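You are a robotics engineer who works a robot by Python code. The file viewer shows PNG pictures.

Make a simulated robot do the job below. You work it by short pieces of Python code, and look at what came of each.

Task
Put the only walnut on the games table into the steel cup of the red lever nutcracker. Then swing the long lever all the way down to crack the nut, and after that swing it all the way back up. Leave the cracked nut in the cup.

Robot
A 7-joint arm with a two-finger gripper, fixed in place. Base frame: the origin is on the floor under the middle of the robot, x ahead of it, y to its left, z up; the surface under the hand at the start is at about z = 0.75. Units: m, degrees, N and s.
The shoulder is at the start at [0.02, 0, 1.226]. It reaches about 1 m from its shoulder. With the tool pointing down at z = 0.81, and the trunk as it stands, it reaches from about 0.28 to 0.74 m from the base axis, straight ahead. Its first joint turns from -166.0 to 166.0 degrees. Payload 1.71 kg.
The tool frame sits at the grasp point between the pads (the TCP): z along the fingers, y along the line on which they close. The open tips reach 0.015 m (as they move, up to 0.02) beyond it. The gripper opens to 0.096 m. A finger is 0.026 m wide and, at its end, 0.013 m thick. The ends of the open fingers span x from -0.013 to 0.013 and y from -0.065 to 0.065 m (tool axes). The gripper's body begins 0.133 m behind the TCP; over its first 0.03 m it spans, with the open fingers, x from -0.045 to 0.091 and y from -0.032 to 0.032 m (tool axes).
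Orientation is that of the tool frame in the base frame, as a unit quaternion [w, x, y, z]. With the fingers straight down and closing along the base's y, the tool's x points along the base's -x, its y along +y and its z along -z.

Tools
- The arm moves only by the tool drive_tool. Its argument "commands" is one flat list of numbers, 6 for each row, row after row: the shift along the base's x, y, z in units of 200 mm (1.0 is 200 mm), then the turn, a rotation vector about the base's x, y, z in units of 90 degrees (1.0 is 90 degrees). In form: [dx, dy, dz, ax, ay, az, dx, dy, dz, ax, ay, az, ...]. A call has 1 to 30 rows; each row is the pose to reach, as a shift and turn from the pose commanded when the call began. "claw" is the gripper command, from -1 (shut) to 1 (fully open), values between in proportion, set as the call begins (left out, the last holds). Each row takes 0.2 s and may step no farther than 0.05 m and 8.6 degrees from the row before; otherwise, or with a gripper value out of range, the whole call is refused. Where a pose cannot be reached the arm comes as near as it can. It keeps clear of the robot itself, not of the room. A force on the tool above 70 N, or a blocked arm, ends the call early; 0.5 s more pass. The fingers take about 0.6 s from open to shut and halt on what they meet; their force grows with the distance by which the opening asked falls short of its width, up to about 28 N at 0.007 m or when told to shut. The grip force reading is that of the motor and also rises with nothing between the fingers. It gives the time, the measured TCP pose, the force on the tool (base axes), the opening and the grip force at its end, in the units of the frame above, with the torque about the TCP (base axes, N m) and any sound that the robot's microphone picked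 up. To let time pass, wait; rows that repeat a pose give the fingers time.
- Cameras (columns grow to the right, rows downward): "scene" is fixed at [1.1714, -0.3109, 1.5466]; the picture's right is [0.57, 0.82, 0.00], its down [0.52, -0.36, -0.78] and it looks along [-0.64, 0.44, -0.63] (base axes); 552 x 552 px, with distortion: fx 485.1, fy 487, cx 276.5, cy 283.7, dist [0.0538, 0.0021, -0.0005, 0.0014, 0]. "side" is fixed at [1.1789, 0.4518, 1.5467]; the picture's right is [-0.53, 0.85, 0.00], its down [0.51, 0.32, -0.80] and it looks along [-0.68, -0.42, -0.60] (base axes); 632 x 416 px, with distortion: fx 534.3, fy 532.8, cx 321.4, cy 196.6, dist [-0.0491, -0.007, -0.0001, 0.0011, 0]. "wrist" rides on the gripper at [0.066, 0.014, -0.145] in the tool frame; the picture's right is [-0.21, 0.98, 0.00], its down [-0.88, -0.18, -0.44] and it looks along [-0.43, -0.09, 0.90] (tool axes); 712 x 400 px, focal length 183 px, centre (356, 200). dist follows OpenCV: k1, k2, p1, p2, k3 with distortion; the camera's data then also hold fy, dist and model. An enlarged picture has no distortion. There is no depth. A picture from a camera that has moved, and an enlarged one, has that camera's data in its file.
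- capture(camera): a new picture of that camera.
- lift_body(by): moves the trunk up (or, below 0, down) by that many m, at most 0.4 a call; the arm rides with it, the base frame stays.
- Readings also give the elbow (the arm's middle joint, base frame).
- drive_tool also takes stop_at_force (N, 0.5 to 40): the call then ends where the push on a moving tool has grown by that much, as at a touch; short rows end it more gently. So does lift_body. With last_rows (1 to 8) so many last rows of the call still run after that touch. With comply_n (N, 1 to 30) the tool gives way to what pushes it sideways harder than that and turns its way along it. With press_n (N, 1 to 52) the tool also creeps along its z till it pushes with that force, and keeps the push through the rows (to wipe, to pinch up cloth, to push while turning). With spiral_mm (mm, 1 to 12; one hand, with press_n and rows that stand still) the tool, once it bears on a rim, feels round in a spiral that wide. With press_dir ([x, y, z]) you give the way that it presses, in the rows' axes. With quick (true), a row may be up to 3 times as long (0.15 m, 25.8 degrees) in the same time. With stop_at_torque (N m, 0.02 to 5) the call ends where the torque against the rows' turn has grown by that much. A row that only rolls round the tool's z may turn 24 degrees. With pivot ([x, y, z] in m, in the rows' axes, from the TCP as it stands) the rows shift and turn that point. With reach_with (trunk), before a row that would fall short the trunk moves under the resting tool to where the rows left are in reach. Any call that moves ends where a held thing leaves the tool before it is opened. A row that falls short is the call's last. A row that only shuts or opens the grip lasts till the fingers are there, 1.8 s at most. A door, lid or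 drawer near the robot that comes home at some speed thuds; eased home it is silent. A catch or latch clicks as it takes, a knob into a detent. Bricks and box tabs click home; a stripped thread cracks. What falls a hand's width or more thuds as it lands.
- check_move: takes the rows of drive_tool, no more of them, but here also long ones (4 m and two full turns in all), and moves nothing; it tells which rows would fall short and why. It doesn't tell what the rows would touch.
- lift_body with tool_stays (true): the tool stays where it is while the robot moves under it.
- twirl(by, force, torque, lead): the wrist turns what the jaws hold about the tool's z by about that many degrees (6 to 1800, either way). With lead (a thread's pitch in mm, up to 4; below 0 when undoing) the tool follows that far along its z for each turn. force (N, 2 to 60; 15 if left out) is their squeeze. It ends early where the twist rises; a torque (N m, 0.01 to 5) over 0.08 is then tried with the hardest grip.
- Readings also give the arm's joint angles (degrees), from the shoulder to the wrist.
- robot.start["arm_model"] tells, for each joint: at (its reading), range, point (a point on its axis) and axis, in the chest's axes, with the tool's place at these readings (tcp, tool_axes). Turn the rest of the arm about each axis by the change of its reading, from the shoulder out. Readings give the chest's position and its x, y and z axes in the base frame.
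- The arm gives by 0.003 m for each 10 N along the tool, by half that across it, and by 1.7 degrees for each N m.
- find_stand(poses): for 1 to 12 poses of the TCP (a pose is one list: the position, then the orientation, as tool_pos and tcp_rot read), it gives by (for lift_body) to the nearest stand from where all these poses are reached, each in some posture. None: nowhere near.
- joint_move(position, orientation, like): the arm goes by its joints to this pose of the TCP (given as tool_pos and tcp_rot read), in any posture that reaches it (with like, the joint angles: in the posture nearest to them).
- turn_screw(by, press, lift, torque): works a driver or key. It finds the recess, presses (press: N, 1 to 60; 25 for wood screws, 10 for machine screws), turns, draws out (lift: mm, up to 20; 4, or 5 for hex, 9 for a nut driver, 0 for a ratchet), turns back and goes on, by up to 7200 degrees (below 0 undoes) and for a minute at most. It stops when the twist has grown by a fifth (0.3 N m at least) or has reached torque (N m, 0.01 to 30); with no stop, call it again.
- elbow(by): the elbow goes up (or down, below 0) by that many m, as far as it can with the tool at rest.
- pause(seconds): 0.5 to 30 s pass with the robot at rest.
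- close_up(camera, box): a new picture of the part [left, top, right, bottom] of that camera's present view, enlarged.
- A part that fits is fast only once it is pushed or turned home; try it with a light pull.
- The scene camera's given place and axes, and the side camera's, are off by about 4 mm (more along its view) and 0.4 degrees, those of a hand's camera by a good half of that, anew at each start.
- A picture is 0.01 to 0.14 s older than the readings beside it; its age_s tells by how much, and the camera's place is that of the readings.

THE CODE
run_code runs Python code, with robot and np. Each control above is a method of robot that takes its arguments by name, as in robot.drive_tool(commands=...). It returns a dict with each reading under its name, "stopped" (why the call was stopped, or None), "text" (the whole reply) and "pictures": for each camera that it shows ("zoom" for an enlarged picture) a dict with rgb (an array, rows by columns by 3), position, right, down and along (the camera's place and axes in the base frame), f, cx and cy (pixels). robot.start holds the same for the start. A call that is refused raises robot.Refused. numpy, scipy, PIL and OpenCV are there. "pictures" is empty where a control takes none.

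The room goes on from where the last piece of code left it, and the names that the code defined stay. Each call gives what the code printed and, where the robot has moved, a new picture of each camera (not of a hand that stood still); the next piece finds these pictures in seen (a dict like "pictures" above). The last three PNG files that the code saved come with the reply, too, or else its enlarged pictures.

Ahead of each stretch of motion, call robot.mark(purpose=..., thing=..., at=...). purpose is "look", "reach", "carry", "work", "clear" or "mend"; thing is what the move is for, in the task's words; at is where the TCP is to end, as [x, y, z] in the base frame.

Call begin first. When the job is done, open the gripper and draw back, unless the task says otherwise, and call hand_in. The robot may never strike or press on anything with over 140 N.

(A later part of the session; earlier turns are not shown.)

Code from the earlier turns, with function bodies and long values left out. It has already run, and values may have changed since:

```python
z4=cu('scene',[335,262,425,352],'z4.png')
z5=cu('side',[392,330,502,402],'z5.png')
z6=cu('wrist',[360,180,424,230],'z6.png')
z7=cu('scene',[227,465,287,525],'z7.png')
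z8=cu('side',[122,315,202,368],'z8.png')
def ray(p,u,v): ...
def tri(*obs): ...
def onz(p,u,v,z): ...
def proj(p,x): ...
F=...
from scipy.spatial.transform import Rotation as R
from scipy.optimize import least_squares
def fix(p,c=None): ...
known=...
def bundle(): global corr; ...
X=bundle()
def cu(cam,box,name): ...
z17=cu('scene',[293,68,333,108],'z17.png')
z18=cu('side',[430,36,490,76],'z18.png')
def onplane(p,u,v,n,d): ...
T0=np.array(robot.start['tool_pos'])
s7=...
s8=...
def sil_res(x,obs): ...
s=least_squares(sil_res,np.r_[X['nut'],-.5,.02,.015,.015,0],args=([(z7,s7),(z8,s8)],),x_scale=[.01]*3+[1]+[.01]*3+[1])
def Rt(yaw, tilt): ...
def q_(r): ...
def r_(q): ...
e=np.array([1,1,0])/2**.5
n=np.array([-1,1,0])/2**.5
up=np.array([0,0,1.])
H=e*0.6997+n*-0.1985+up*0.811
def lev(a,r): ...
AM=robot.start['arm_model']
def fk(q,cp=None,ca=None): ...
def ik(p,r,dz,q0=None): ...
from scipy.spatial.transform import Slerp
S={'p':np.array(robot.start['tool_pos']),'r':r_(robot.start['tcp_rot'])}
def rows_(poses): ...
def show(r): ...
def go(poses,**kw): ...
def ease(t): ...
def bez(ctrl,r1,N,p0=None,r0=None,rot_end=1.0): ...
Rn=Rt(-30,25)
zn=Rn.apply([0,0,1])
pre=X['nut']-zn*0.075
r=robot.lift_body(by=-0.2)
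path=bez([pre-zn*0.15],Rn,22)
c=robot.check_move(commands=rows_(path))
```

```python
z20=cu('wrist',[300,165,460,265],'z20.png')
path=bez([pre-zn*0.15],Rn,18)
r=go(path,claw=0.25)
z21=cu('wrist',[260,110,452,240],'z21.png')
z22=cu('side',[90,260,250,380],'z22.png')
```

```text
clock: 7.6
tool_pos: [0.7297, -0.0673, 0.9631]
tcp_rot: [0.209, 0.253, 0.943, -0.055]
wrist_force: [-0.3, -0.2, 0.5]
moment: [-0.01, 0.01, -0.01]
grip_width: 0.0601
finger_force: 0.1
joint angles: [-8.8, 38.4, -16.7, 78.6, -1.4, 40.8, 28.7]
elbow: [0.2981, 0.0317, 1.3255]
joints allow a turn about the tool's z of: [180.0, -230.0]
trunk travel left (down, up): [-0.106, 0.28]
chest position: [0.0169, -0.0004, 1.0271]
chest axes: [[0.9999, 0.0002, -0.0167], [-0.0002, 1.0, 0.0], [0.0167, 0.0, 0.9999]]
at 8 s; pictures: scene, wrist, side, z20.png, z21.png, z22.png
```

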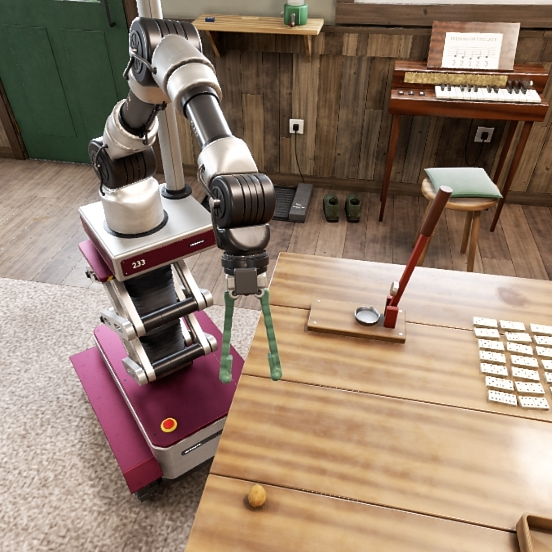

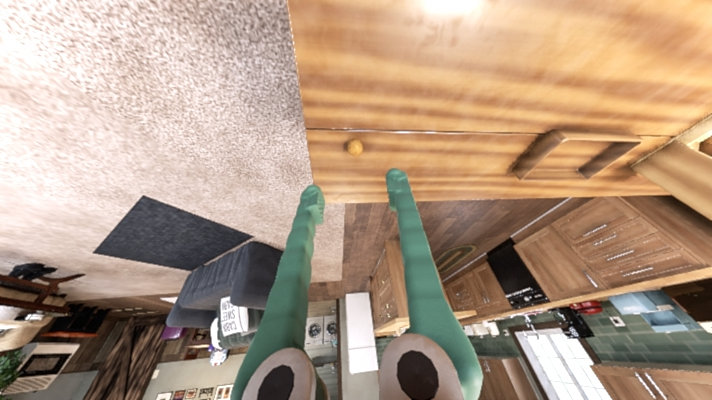

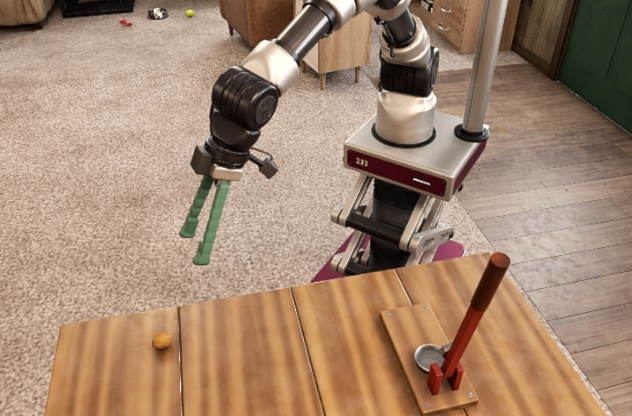

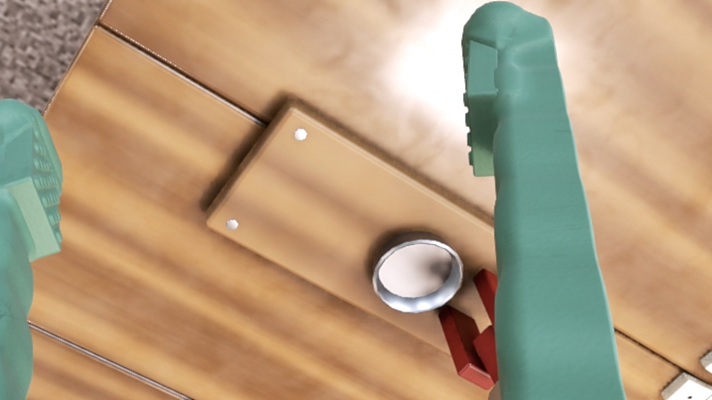

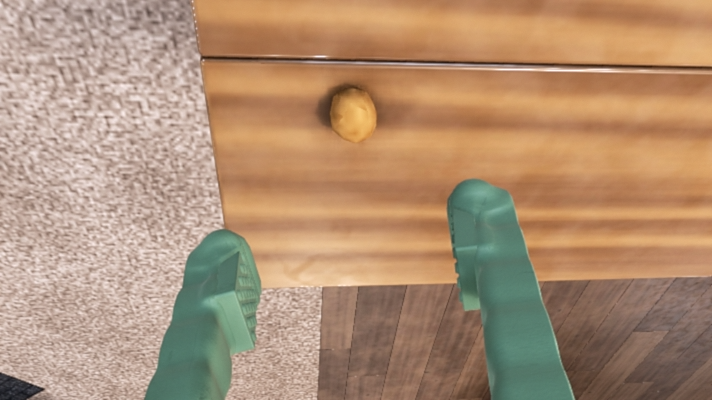

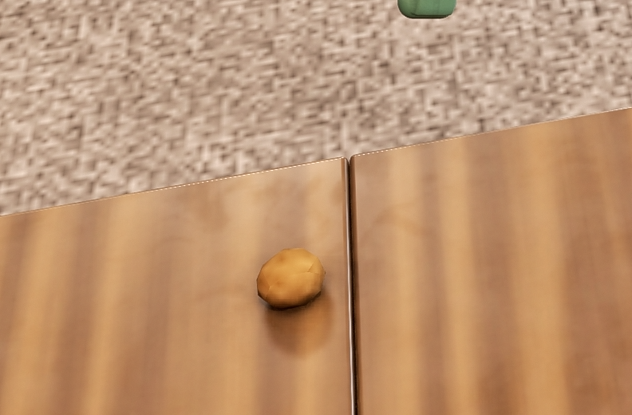

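```python
z23=cu('wrist',[331,133,379,161],'z23.png')
z24=cu('scene',[205,310,295,400],'z24.png')
z25=cu('side',[150,200,256,270],'z25.png')
Tp=np.array(r['tool_pos']);Tr=r_(r['tcp_rot'])
for s_ in(-1,1):
    t=Tp+Tr.apply([0,s_*0.037,0.0125]);print(t,proj(fix(z24),t),proj(fix(z25),t),proj(fix(z21),t))
print(proj(fix(z23),X['nut']),proj(fix(z21),X['tab_s3']),proj(fix(z20),X['scr_far_-y']),proj(fix(z20),X['scr_far_+y']))
```

```text
[ 0.7158 -0.102   0.9517] [143.7474 421.7797] [223.5837 212.4142] [236.2015 269.2928]
[ 0.7528 -0.0379  0.9518] [434.7936 404.3419] [303.9151 369.0073] [469.5029 224.3306]
[342.1264 220.0605] [198.3564  60.3928] [232.1379 221.7985] [299.8023 131.9186]
at 8 s; pictures: z23.png, z24.png, z25.png
```

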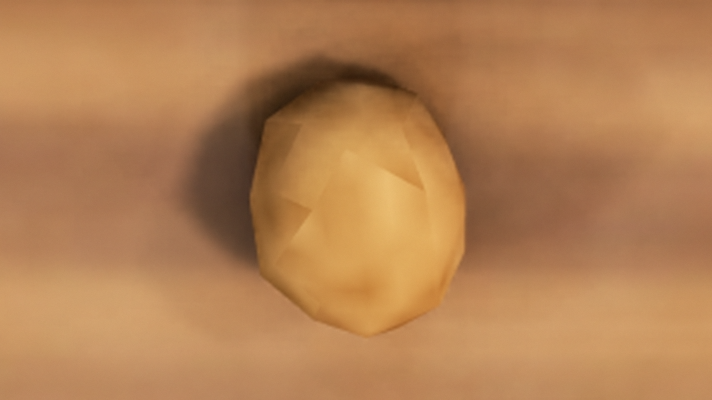

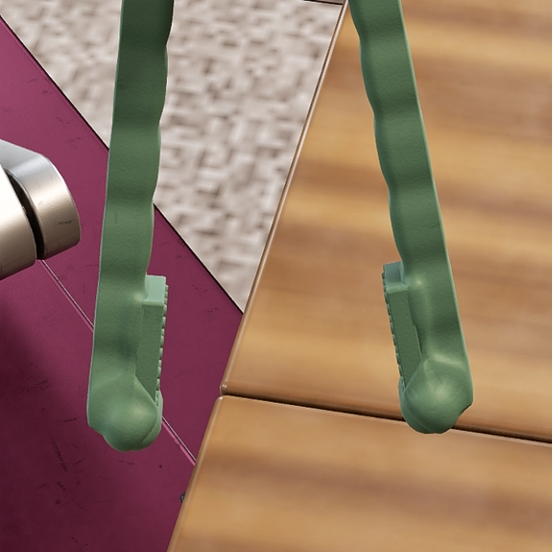

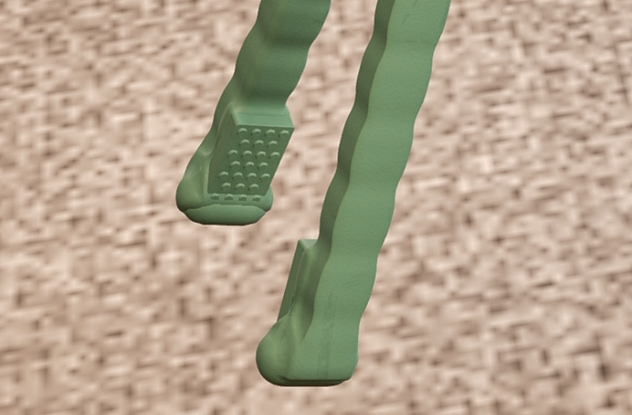

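```python
F['nut'].append((z23,358,207));F['tab_s3'].append((z21,201,57))
F['scr_far_-y'].append((z20,232.5,224));F['scr_far_+y'].append((z20,300.5,134));F['tab_s1'].append((z20,97,23));F['cup_rim'].append((z20,418,272))
F['tipA2']=[(z24,132,424),(z25,223,205)];F['tipB2']=[(z24,430,406),(z25,304,366)]
known['tipA2']=(Tp+Tr.apply([0,-0.038,0.011]),np.array([.002]*3));known['tipB2']=(Tp+Tr.apply([0,0.038,0.011]),np.array([.002]*3))
F.pop('cheekB_out_front')
X=bundle()
s23=[(345,82),(380,85),(416,94),(445,140),(465,192),(465,248),(440,305),(405,324),(368,336),(315,318),(260,272),(250,200),(266,121),(305,95)]
s=least_squares(sil_res,np.r_[X['nut'],-.5,.02,.015,.015,0],args=([(z7,s7),(z8,s8),(z23,s23)],),x_scale=[.01]*3+[1]+[.01]*3+[1])
print(s.x,np.degrees(s.x[[3,7]]),s.cost)
NUT=s.x[:3]
# cup rim and floor circles
def circ(obs,x0):
    def f(x):
        return [np.linalg.norm(onz(fix(p),u,v,x[2])[:2]-x[:2])-x[3] for p,pts in obs for u,v in pts]
    s=least_squares(f,x0);return s.x,np.abs(s.fun).max()
print('rim outer',circ([(z4,[(122,312),(136,284),(178,268),(230,275),(268,300),(278,330),(262,359),(215,373),(165,365),(132,340)]),
  (z5,[(132,152),(143,108),(170,88),(220,81),(255,87),(139,182),(165,211),(205,232)]),
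  (z6,[(227,160),(238,125),(272,100),(312,97),(345,116),(358,150),(348,183),(320,206),(275,212),(243,195)])],[.6,.318,.78,.029]))
print('floor',circ([(z4,[(135,325),(150,305),(185,295),(225,302),(252,322),(261,345)]),(z5,[(145,165),(153,138),(178,119),(215,112),(250,119),(275,137)]),
  (z6,[(235,150),(245,177),(265,191),(295,194),(325,180)])],[.6,.318,.77,.025]))
```

```text
cost 9.483972376872854 158
[[-0.0032 -0.0009  0.0077]
 [ 0.0024 -0.0019 -0.0017]
 [ 0.0013  0.0005 -0.0022]] [[-0.1436 -0.4331 -0.1006]
 [ 0.0831 -0.0198  0.0087]
 [-0.1352  0.2718 -0.0464]]
scr_far_-y [0.5451 0.2094 0.7698] [0.0014 0.0013 0.0016]
scr_far_+y [0.4915 0.2628 0.7698] [0.0014 0.0014 0.0016]
scr_near_-y [0.6808 0.3459 0.7698] [0.0016 0.0016 0.0016]
scr_near_+y [0.6272 0.3992 0.7698] [0.0016 0.0016 0.0016]
cup_rim [0.6004 0.3183 0.7801] [0.0018 0.0017 0.0022]
handle_top [0.6733 0.3929 1.1092] [0.0016 0.0016 0.0015]
nut [ 0.8112 -0.1131  0.7627] [0.0015 0.0014 0.0018]
cheekA_out_back [0.6607 0.3466 0.8256] [0.0015 0.0015 0.0015]
cheekA_out_front [0.6442 0.3297 0.8253] [0.0015 0.0015 0.0015]
cheekA_in_front [0.6371 0.3368 0.8254] [0.0015 0.0015 0.0015]
cheekA_in_back [0.6537 0.3538 0.8255] [0.0015 0.0015 0.0015]
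cheekA_foot_back [0.661  0.3469 0.7701] [0.0017 0.0016 0.0019]
cheekA_foot_front [0.6445 0.3299 0.7697] [0.0017 0.0015 0.0019]
anvil_face [0.631  0.3485 0.8648] [0.0016 0.0017 0.0018]
tab_corner [0.2485 0.3164 0.7495] [0.0016 0.0015 0.0018]
tab_s1 [0.4063 0.1592 0.7493] [0.0013 0.0013 0.0017]
tab_s2 [0.5648 0.0013 0.7494] [0.0014 0.0013 0.0017]
tipA [0.3678 0.2071 1.2023] [0.0016 0.0015 0.0015]
tipB [0.3678 0.3188 1.2025] [0.0016 0.0016 0.0015]
tab_s3 [ 0.7249 -0.1571  0.7494] [0.0013 0.0013 0.0017]
tipA2 [ 0.7146 -0.1023  0.9528] [0.0012 0.0011 0.0013]
tipB2 [ 0.7525 -0.0369  0.953 ] [0.0012 0.0011 0.0013]
[ 0.8113 -0.1132  0.7628 -0.5577  0.0178  0.0151  0.0163  0.0859] [-31.9555   4.924 ] 3.639546152984838
rim outer (array([0.6005, 0.3187, 0.7817, 0.0289]), np.float64(0.0004840835724294855))
floor (array([0.6009, 0.3184, 0.7729, 0.0237]), np.float64(0.0005488823510480176))
at 8 s; pictures: none, as the robot has not moved
```

```python
NUT=np.array([0.8113,-0.1130,0.7643])
Rn=Rt(-31,25);zn=Rn.apply([0,0,1])
G=NUT-zn*0.0085
robot.mark(purpose='reach',thing='walnut',at=[float(a) for a in G])
p0=S['p'].copy()
path=[(p0+(G-p0)*t,Rn) for t in (.07,.2,.36,.52,.67,.79,.88,.94,.98,1)]
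print(robot.check_move(commands=rows_(path))['text'])
r=go(path)
z26=cu('wrist',[290,140,420,230],'z26.png')
z27=cu('scene',[217,450,297,530],'z27.png')
z28=cu('side',[112,300,212,366],'z28.png')
```

```text
every row is in reach
clock: 10.1
tool_pos: [0.8083, -0.1107, 0.7713]
tcp_rot: [0.207, 0.262, 0.941, -0.057]
wrist_force: [0.7, 0.9, 0.2]
moment: [-0.02, -0.01, -0.01]
grip_width: 0.0601
finger_force: 0.0
joint angles: [-1.7, 64.3, -13.9, 59.9, 1.4, 33.5, 28.2]
elbow: [0.3977, 0.0006, 1.1654]
joints allow a turn about the tool's z of: [170.0, -230.0]
trunk travel left (down, up): [-0.106, 0.28]
chest position: [0.017, -0.0004, 1.0271]
chest axes: [[0.9999, 0.0001, -0.0167], [-0.0001, 1.0, 0.0], [0.0167, 0.0, 0.9999]]
at 10 s; pictures: scene, wrist, side, z26.png, z27.png, z28.png
```

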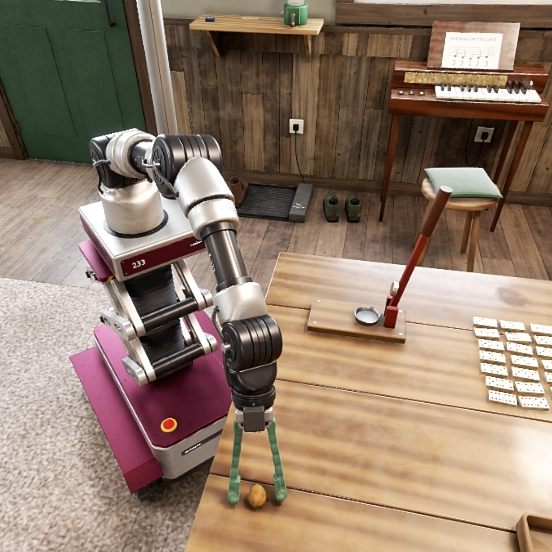

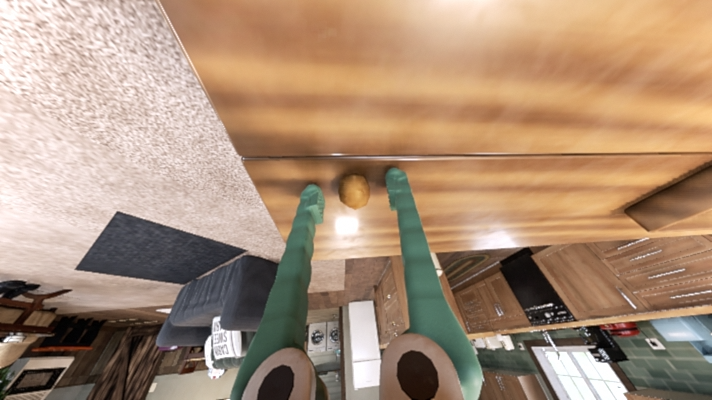

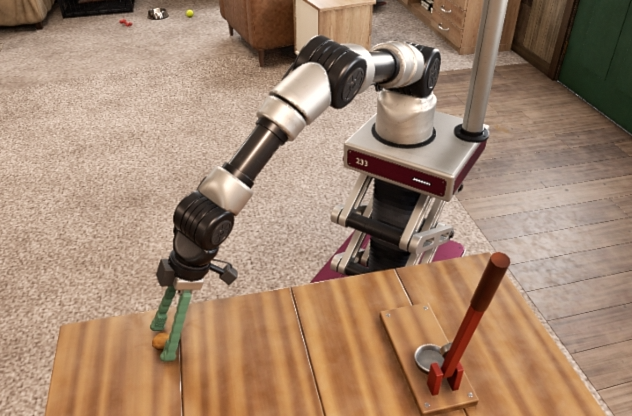

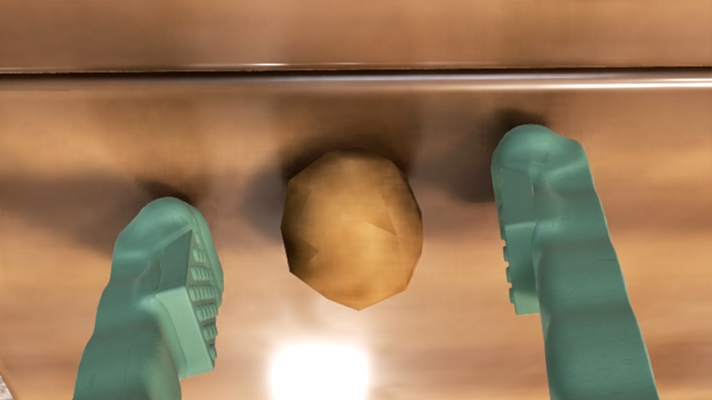

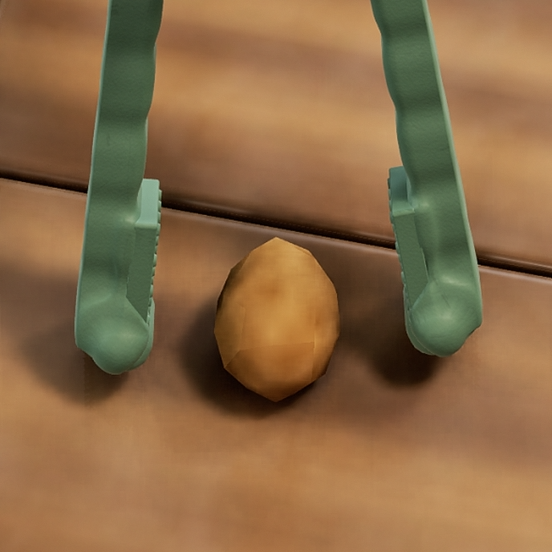

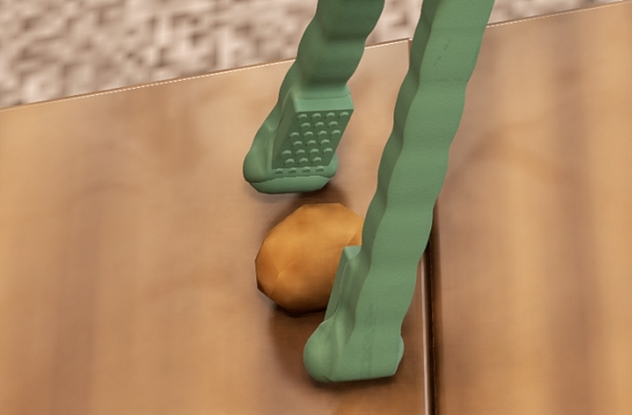

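```python
def claw(w): return w/0.048-1
r=go([(G,Rn)],claw=claw(0.024))
z29=cu('wrist',[290,140,420,230],'z29.png')
z30=cu('scene',[217,450,297,530],'z30.png')
z31=cu('side',[112,300,212,366],'z31.png')
```

```text
clock: 11.4
tool_pos: [0.8083, -0.1106, 0.7708]
tcp_rot: [0.209, 0.26, 0.941, -0.058]
wrist_force: [0.4, -1.3, 0.2]
mean force: [-0.03, 0.07, 0.01]
moment: [-0.01, -0.01, -0.01]
grip_width: 0.0276
finger_force: 9.8
joint angles: [-1.9, 64.2, -14.1, 60.3, 1.3, 33.0, 28.5]
elbow: [0.397, 0.003, 1.1676]
joints allow a turn about the tool's z of: [170.0, -230.0]
trunk travel left (down, up): [-0.106, 0.28]
chest position: [0.017, -0.0003, 1.0271]
chest axes: [[0.9999, 0.0001, -0.0167], [-0.0001, 1.0, 0.0], [0.0167, 0.0, 0.9999]]
at 11 s; pictures: scene, wrist, side, z29.png, z30.png, z31.png
```

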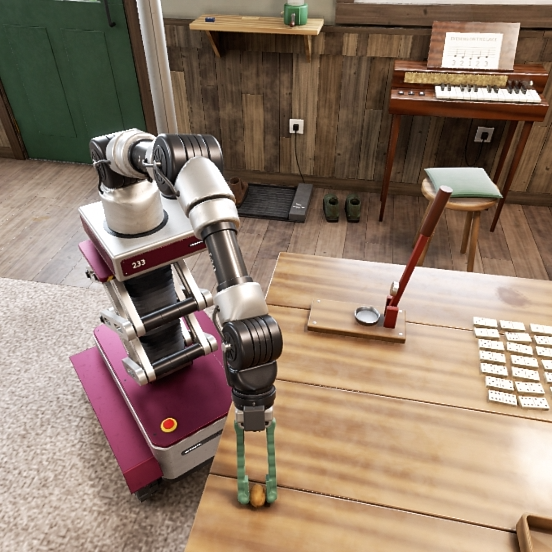

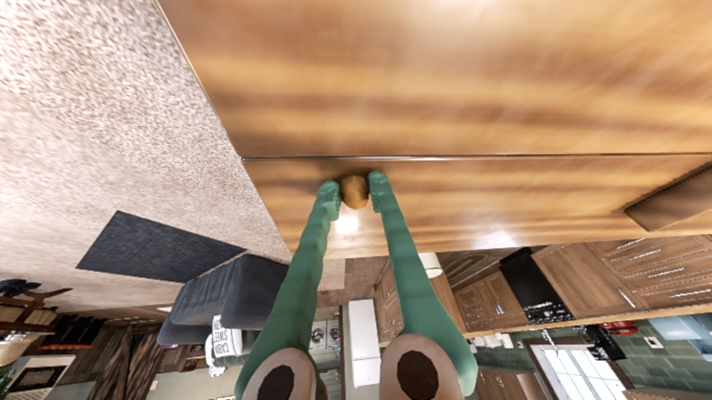

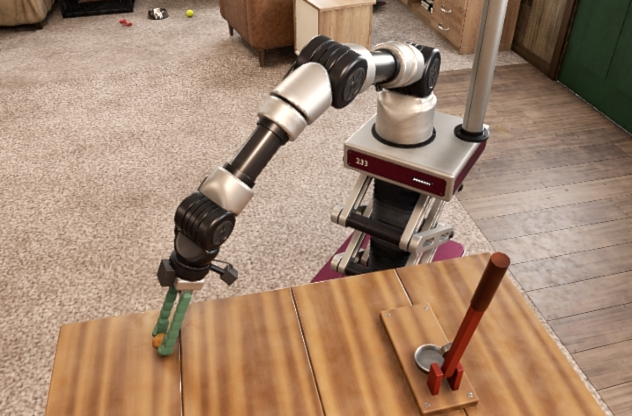

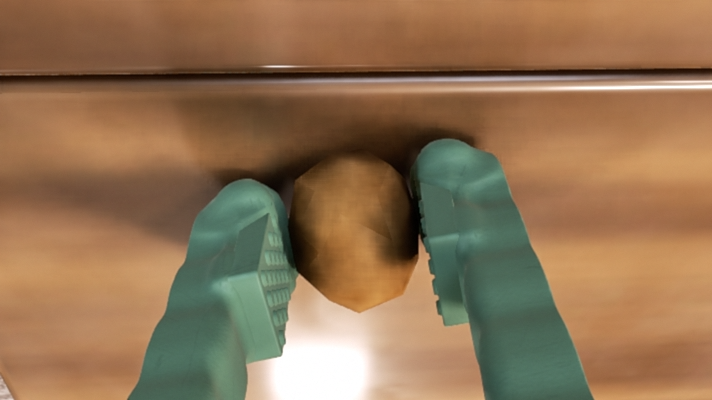

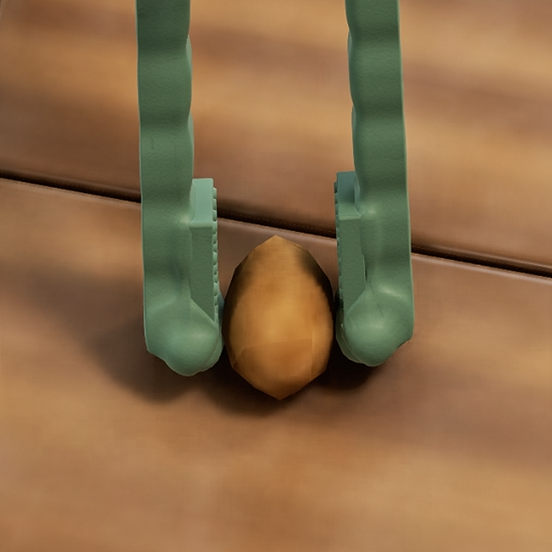

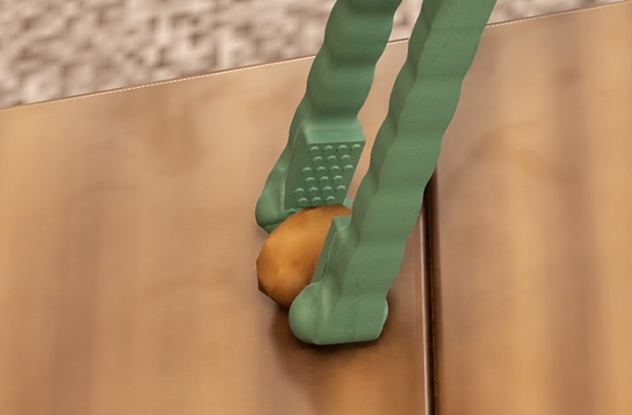

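```python
CUP=np.array([0.6007,0.3186,0.773])
nut_t=r_(r['tcp_rot']).inv().apply(NUT-np.array(r['tool_pos']));print(nut_t)
Rc=Rt(42,16)
def tcp_for_nut(pn,Rr): return pn-Rr.apply(nut_t)
hov=tcp_for_nut(CUP+[0,0,0.015+0.03],Rc)
robot.mark(purpose='carry',thing='walnut',at=[float(a) for a in tcp_for_nut(CUP+[0,0,0.02],Rc)])
c=[G,G+[-.02,0.01,.14],hov+[0,0,.09]-e*0.02,hov]
N=22;sl=Slerp([0,1],R.concatenate([Rn,Rc]));path=[]
for i in range(1,N+1):
    t=ease(i/N);b=list(c)
    while len(b)>1: b=[(1-t)*u+t*v for u,v in zip(b,b[1:])]
    path.append((b[0],sl(0.5*t+0.5*(3*t*t-2*t**3))))
print(max(np.linalg.norm(a[0]-b[0]) for a,b in zip(path,path[1:])),max(np.degrees((a[1]*b[1].inv()).magnitude()) for a,b in zip(path,path[1:])))
ck=robot.check_move(commands=rows_(path))['text'];print(ck)
if ck.startswith('every'):
    r=go(path)
    z32=cu('wrist',[290,140,420,230],'z32.png')
    z33=cu('scene',[325,260,415,350],'z33.png')
    z34=cu('side',[372,310,502,396],'z34.png')
```

```text
[-0.0007 -0.0005  0.0075]
0.04195187920281761 5.5044100720377696
every row is in reach
clock: 16.4
tool_pos: [0.5985, 0.3176, 0.8242]
tcp_rot: [0.13, -0.354, 0.925, 0.051]
wrist_force: [0.0, 0.9, -0.7]
moment: [-0.02, -0.02, 0.0]
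grip_width: 0.0276
finger_force: 10.0
joint angles: [-20.1, 44.5, 12.0, 90.5, -9.7, 29.6, -6.6]
elbow: [0.3051, 0.1162, 1.2865]
joints allow a turn about the tool's z of: [230.0, -200.0]
trunk travel left (down, up): [-0.106, 0.28]
chest position: [0.0169, -0.0003, 1.0271]
chest axes: [[0.9999, 0.0001, -0.0166], [-0.0001, 1.0, -0.0001], [0.0166, 0.0001, 0.9999]]
at 16 s; pictures: scene, wrist, side, z32.png, z33.png, z34.png
```

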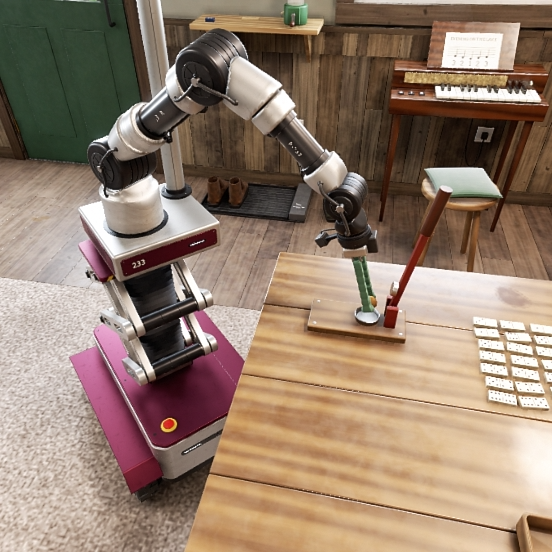

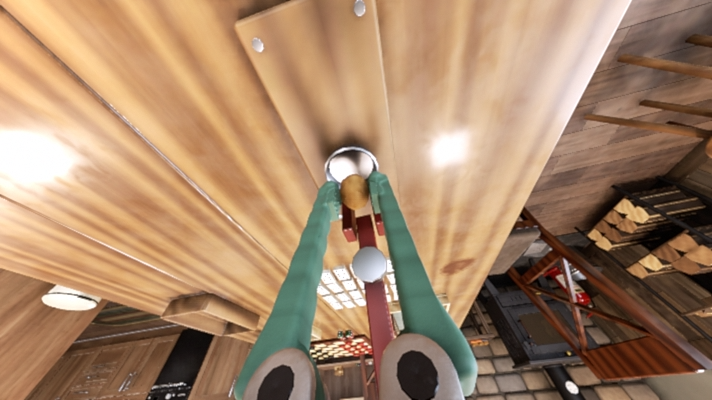

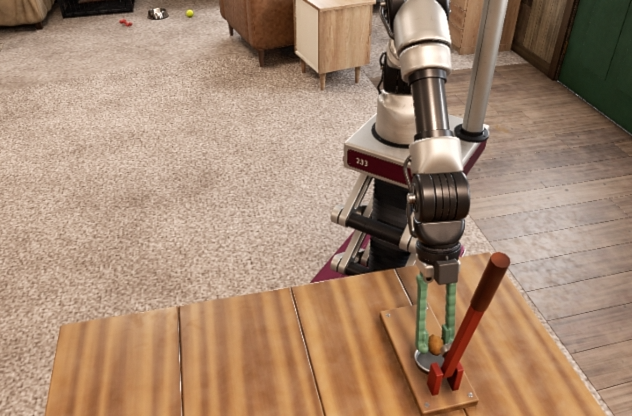

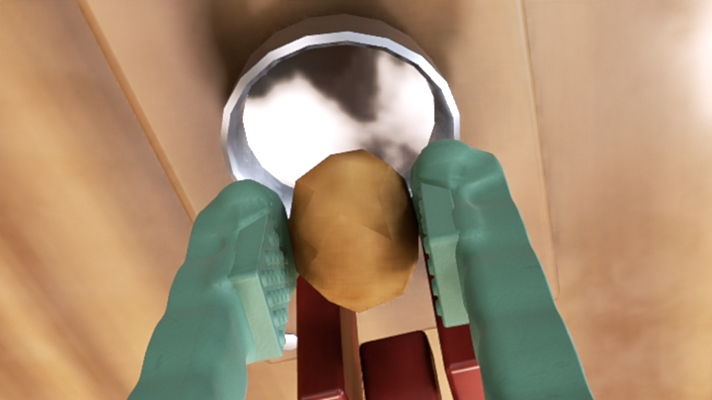

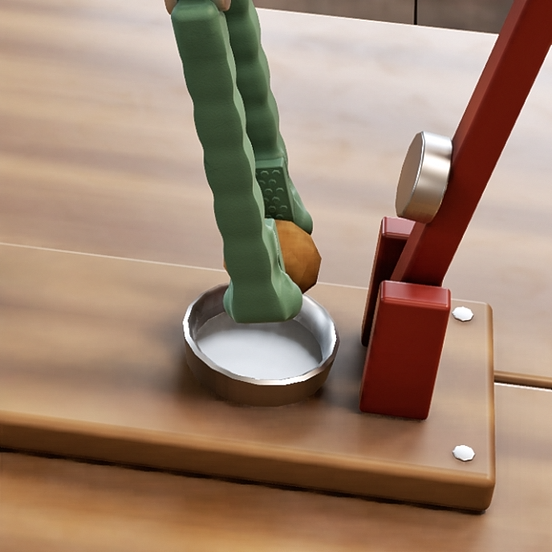

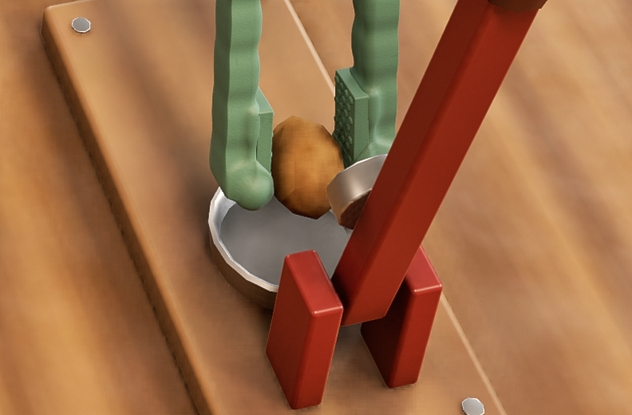

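```python
pn,err=tri((fix(z32),354,230),(fix(z33),272,258),(fix(z34),308,167));print('nut',pn,err)
pts=[(222,140),(226,105),(243,76),(272,51),(307,35),(347,31),(388,39),(423,57),(447,84),(459,115),(231,172)]
def f(x): return [np.linalg.norm(onz(fix(z32),u,v,x[2])[:2]-x[:2])-0.0289 for u,v in pts]
s=least_squares(f,[.6,.318,.78]);print('rim',s.x,np.abs(s.fun).max())
z35=cu('wrist',[310,200,430,290],'z35.png')
z36=cu('wrist',[230,0,400,96],'z36.png')
for k in ('anvil_face','cheekA_out_front','cheekA_in_front'):print(k,proj(fix(z35),X[k]))
for k in ('scr_far_-y','scr_far_+y'):print(k,proj(fix(z36),X[k]))
```

```text
nut [0.5999 0.3196 0.817 ] [0.0016 0.0004 0.0014]
rim [0.6033 0.3188 0.7796] 0.0002034985146054137
anvil_face [354.7942 276.6514]
cheekA_out_front [237.596  131.1614]
cheekA_in_front [278.8031 122.6002]
scr_far_-y [124.6646 179.2676]
scr_far_+y [550.2757  23.5775]
at 16 s; pictures: z35.png, z36.png
```

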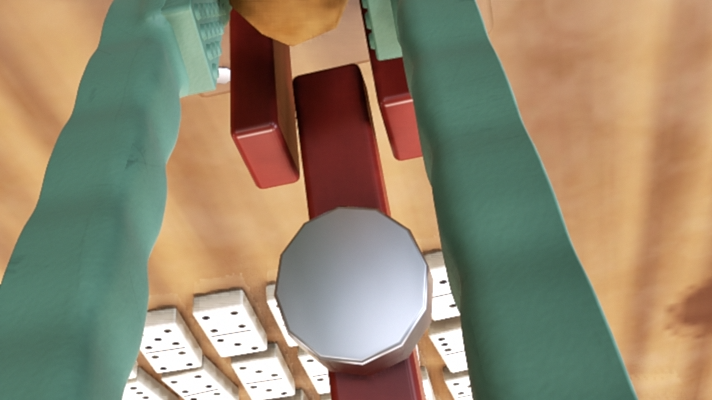

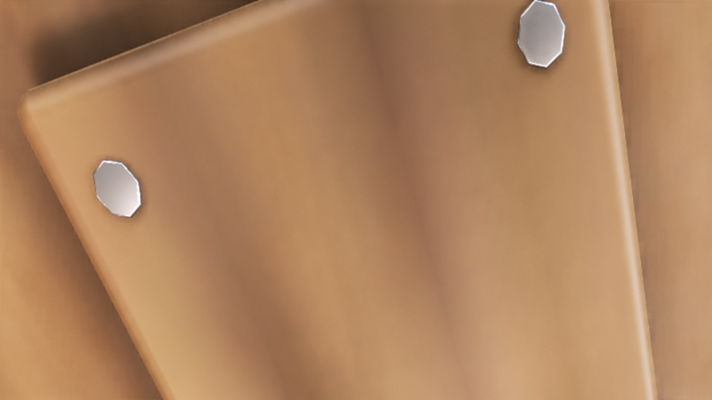

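```python
F['scr_far_-y'].append((z36,118,188));F['scr_far_+y'].append((z36,541.5,33));F['anvil_face'].append((z35,352,284))
F['cheekA_out_front'].append((z35,232,134));F['cheekA_in_front'].append((z35,277,125));F['cheekA_out_back'].append((z35,258,190));F['cheekA_in_back'].append((z35,299,182))
tgt=hov+[0.001,-0.0003,0]
path=[(tgt+[0,0,-d],Rc) for d in (.005,.010,.015,.019,.022,.024,.026,.0275,.029)]
r=go(path,stop_at_force=3)
z37=cu('wrist',[290,140,420,230],'z37.png')
z38=cu('scene',[325,260,415,350],'z38.png')
z39=cu('side',[372,310,502,396],'z39.png')
```

```text
clock: 18.5
tool_pos: [0.598, 0.3179, 0.8023]
tcp_rot: [0.129, -0.354, 0.925, 0.05]
wrist_force: [-0.6, -0.5, 1.3]
moment: [0.01, 0.03, 0.01]
grip_width: 0.0276
finger_force: 9.8
joint angles: [-20.5, 46.6, 11.4, 90.8, -10.1, 27.2, -6.5]
elbow: [0.3176, 0.1193, 1.2746]
joints allow a turn about the tool's z of: [230.0, -200.0]
trunk travel left (down, up): [-0.106, 0.28]
chest position: [0.0169, -0.0003, 1.0271]
chest axes: [[0.9999, 0.0001, -0.0167], [-0.0001, 1.0, 0.0], [0.0167, 0.0, 0.9999]]
stopped in row 8: the force on the tool changed by as much as was asked; the commanded pose now lies on the row's line, as far along as the tool got
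at 18 s; pictures: scene, wrist, side, z37.png, z38.png, z39.png
```

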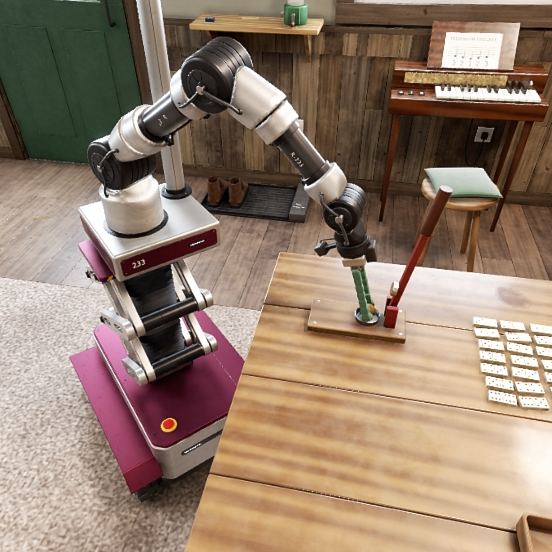

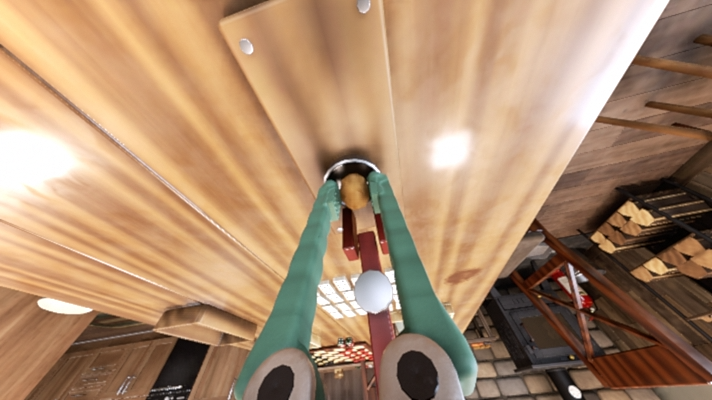

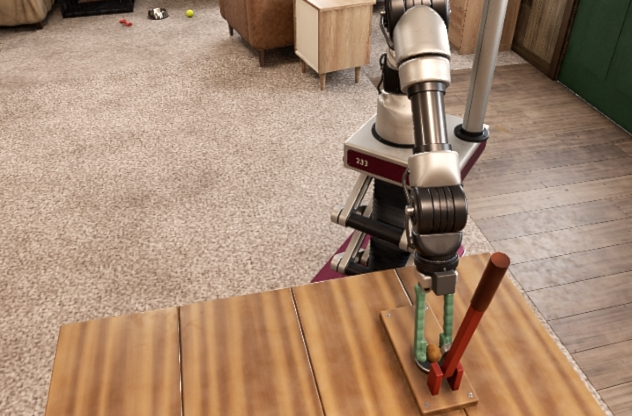

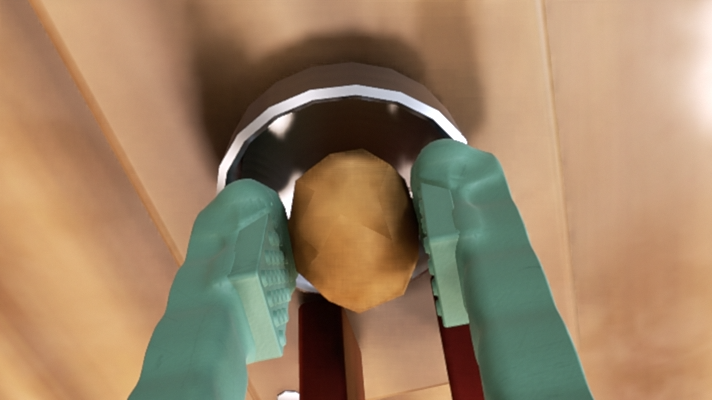

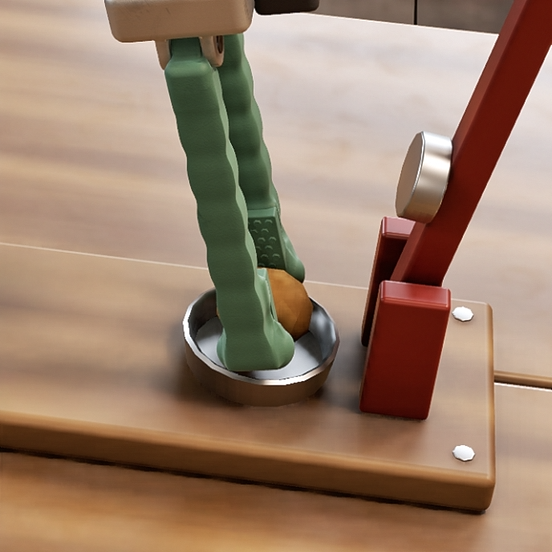

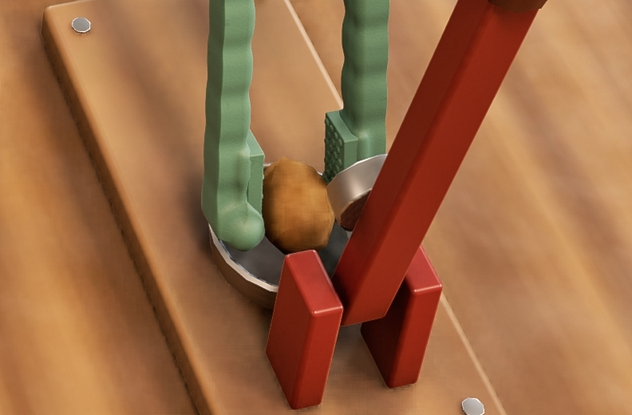

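```python
S['p']=np.array([tgt[0],tgt[1],0.8023]);S['r']=Rc
robot.mark(purpose='clear',thing='walnut',at=[float(a) for a in S['p']+[0,0,.001]])
r=go([(S['p']+[0,0,0.001],Rc)],claw=claw(0.038))
X=bundle()
z40=cu('wrist',[290,140,420,230],'z40.png')
z41=cu('scene',[380,175,470,265],'z41.png')
z42=cu('side',[372,310,502,396],'z42.png')
```

```text
clock: 19.2
tool_pos: [0.5984, 0.3171, 0.8025]
tcp_rot: [0.128, -0.354, 0.925, 0.052]
wrist_force: [-0.4, -0.9, -0.2]
moment: [0.0, -0.03, 0.02]
grip_width: 0.0383
finger_force: 0.1
joint angles: [-20.3, 46.7, 11.6, 90.6, -10.0, 27.4, -6.6]
elbow: [0.3172, 0.1141, 1.2739]
joints allow a turn about the tool's z of: [230.0, -200.0]
trunk travel left (down, up): [-0.106, 0.28]
chest position: [0.017, -0.0003, 1.0271]
chest axes: [[0.9999, 0.0001, -0.0167], [-0.0001, 1.0, -0.0001], [0.0167, 0.0001, 0.9999]]
cost 11.657959717885264 172
[[-0.0038 -0.001   0.0069]
 [ 0.0019 -0.0024 -0.0027]
 [ 0.0025  0.0006 -0.0024]] [[-0.1575 -0.3564 -0.1298]
 [ 0.0336  0.0011  0.0306]
 [-0.2225  0.2193 -0.019 ]]
scr_far_-y [0.5462 0.2099 0.7702] [0.0009 0.0009 0.0015]
scr_far_+y [0.4926 0.2633 0.7702] [0.0009 0.0008 0.0015]
scr_near_-y [0.6819 0.3463 0.7702] [0.0012 0.0011 0.0015]
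scr_near_+y [0.6284 0.3996 0.7702] [0.0011 0.0011 0.0015]
cup_rim [0.6015 0.3188 0.7805] [0.0015 0.0013 0.0021]
handle_top [0.6741 0.3932 1.1097] [0.0013 0.0014 0.0014]
nut [ 0.8122 -0.1129  0.7631] [0.0012 0.0011 0.0017]
cheekA_out_back [0.6621 0.3467 0.8261] [0.001  0.001  0.0014]
cheekA_out_front [0.6454 0.33   0.8258] [0.001  0.001  0.0014]
cheekA_in_front [0.6381 0.3374 0.8258] [0.001  0.001  0.0014]
cheekA_in_back [0.6548 0.3542 0.826 ] [0.001  0.001  0.0014]
cheekA_foot_back [0.6622 0.3473 0.7706] [0.0013 0.0011 0.0018]
cheekA_foot_front [0.6457 0.3303 0.7702] [0.0013 0.0011 0.0018]
anvil_face [0.632  0.3492 0.8658] [0.0012 0.0011 0.0015]
tab_corner [0.2496 0.3171 0.7496] [0.0011 0.001  0.0016]
tab_s1 [0.4073 0.1598 0.7495] [0.001  0.0009 0.0016]
tab_s2 [0.5657 0.0017 0.7496] [0.0011 0.0009 0.0016]
tipA [0.368  0.2074 1.2023] [0.0016 0.0014 0.0014]
tipB [0.368  0.3192 1.2026] [0.0016 0.0014 0.0014]
tab_s3 [ 0.7258 -0.1568  0.7495] [0.001  0.001  0.0016]
tipA2 [ 0.7152 -0.1022  0.9529] [0.001  0.001  0.0013]
tipB2 [ 0.7531 -0.0368  0.9531] [0.001  0.0009 0.0012]
at 19 s; pictures: scene, wrist, side, z40.png, z41.png, z42.png
```

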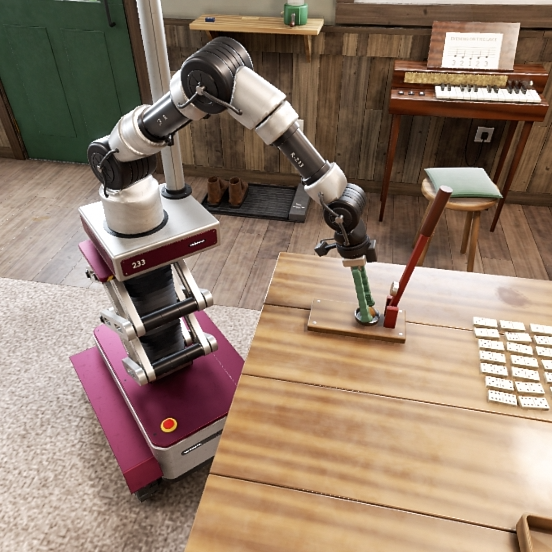

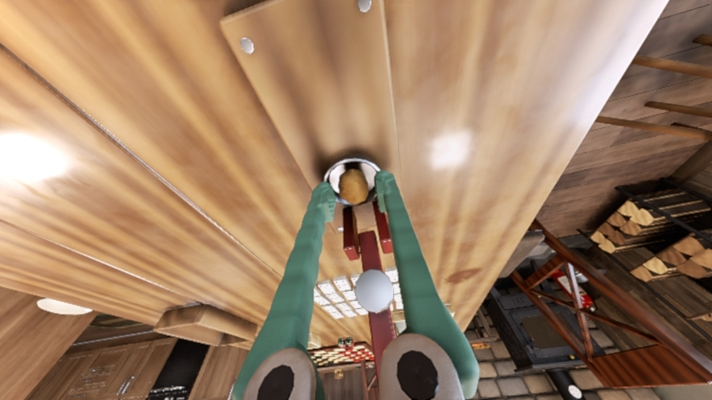

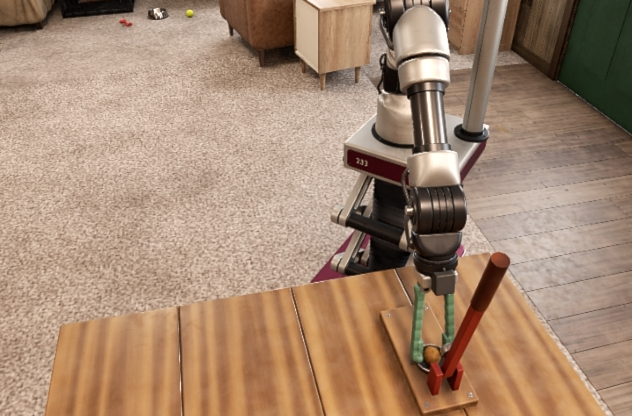

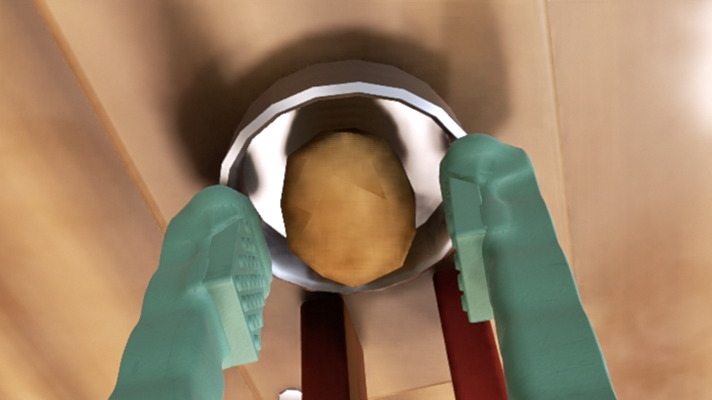

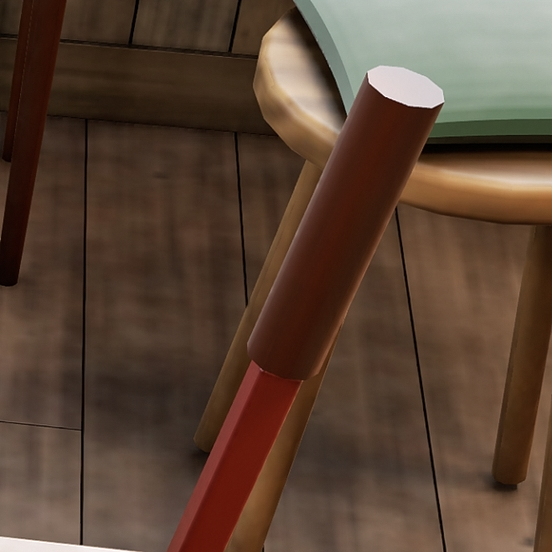

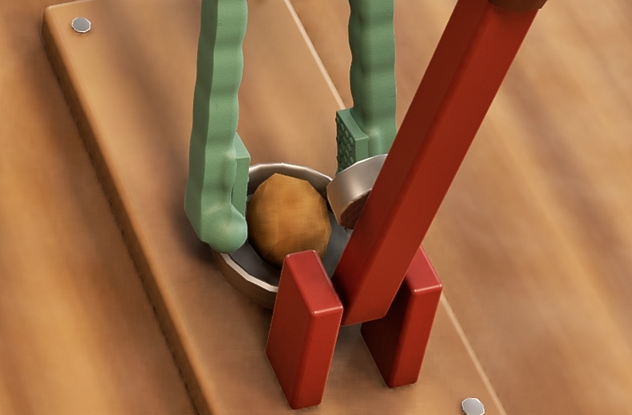

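```python
e=(X['scr_near_-y']+X['scr_near_+y']-X['scr_far_-y']-X['scr_far_+y']);e[2]=0;e/=np.linalg.norm(e);n=np.cross(up,e)
yaw=np.degrees(np.arctan2(e[1],e[0]));print(yaw)
for k in X:
    if k[:3] in('scr','che','anv','han','cup'):print(k,np.array([X[k]@e,X[k]@n,X[k][2]]))
n0=np.mean([X[k]@n for k in X if k[:3]=='scr'])
def en(p):return np.array([p@e,p@n,p[2]])
for nm,o in [('top c',(z41,405.5,87)),('top l',(z41,367,73)),('top r',(z41,444,101)),('bot l',(z41,248,348)),('bot r',(z41,320,370))]:
    print(nm,en(onplane(*o,n,n0)))
for nm,o,dn in [('bar front bottom -n',(z35,293,78),-.008),('bar front bottom +n',(z35,358,64),.008),('bar back bottom',(z5,297,272),-.008),('bar back bottom+',(z5,342,264),.008),
   ('bar back edge lo',(z4,381,272),-.008),('bar back edge hi',(z4,503,0),-.008)]:
    print(nm,en(onplane(*o,n,n0+dn)))
print('nut',en(tri((fix(z40),348,208),(fix(z42),289,220))[0]))
```

```text
45.13181325848055
scr_far_-y [ 0.5341 -0.2391  0.7702]
scr_far_+y [ 0.5342 -0.1634  0.7702]
scr_near_-y [ 0.7265 -0.239   0.7702]
scr_near_+y [ 0.7266 -0.1634  0.7702]
cup_rim [ 0.6503 -0.2014  0.7805]
handle_top [ 0.7542 -0.2004  1.1097]
cheekA_out_back [ 0.7128 -0.2246  0.8261]
cheekA_out_front [ 0.6892 -0.2245  0.8258]
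cheekA_in_front [ 0.6893 -0.2142  0.8258]
cheekA_in_back [ 0.713  -0.2142  0.826 ]
cheekA_foot_back [ 0.7133 -0.2243  0.7706]
cheekA_foot_front [ 0.6896 -0.2246  0.7702]
anvil_face [ 0.6933 -0.2016  0.8658]
top c [ 0.7542 -0.2012  1.11  ]
top l [ 0.7424 -0.2012  1.1135]
top r [ 0.766  -0.2012  1.1065]
bot l [ 0.7258 -0.2012  1.0143]
bot r [ 0.7492 -0.2012  1.0088]
bar front bottom -n [ 0.6908 -0.2092  0.811 ]
bar front bottom +n [ 0.6968 -0.1932  0.8056]
bar back bottom [ 0.7107 -0.2092  0.8118]
bar back bottom+ [ 0.7078 -0.1932  0.806 ]
bar back edge lo [ 0.7109 -0.2092  0.8229]
bar back edge hi [ 0.7317 -0.2092  0.9476]
nut [ 0.6509 -0.2017  0.7869]
at 19 s; pictures: none, as the robot has not moved
```

```python
H=e*0.7012+n*-0.2010+up*0.811
RG=0.272
Gl=lev(100,RG);Rl=Rt(yaw,25)
robot.mark(purpose='reach',thing='long lever',at=[float(a) for a in Gl])
p0=S['p'].copy()
path=bez([p0+up*0.14-e*0.015,Gl-e*0.085+up*0.005,Gl],Rl,14)
for p,_ in path: print(en(p))
ck=robot.check_move(commands=rows_(path))['text'];print(ck)
if ck.startswith('every'):
    r=go(path,claw=claw(0.056))
    z43=cu('wrist',[290,130,420,240],'z43.png')
    z44=cu('scene',[385,150,475,240],'z44.png')
    z45=cu('side',[430,220,560,306],'z45.png')
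```

```text
[ 0.646  -0.2012  0.8178]
[ 0.6445 -0.2012  0.8393]
[ 0.6438 -0.2012  0.8666]
[ 0.6444 -0.2012  0.8978]
[ 0.6471 -0.2012  0.931 ]
[ 0.6524 -0.2011  0.9643]
[ 0.6604 -0.2011  0.9955]
[ 0.6711 -0.2011  1.0228]
[ 0.684  -0.2011  1.0449]
[ 0.6985 -0.201   1.0612]
[ 0.7134 -0.201   1.0716]
[ 0.7277 -0.201   1.077 ]
[ 0.7398 -0.201   1.0789]
[ 0.7484 -0.201   1.0789]
every row is in reach
clock: 22.5
tool_pos: [0.6695, 0.3893, 1.0796]
tcp_rot: [0.197, -0.373, 0.903, 0.082]
wrist_force: [0.7, -0.1, 0.4]
moment: [0.02, 0.05, 0.03]
grip_width: 0.0564
finger_force: 0.2
joint angles: [-22.0, 42.3, 17.2, 51.7, -7.4, 62.3, -10.8]
elbow: [0.293, 0.1231, 1.3023]
joints allow a turn about the tool's z of: [200.0, -170.0]
trunk travel left (down, up): [-0.106, 0.28]
chest position: [0.0167, -0.0004, 1.0271]
chest axes: [[0.9999, 0.0, -0.0165], [0.0, 1.0, 0.0], [0.0165, 0.0, 0.9999]]
at 22 s; pictures: scene, wrist, side, z43.png, z44.png, z45.png
```

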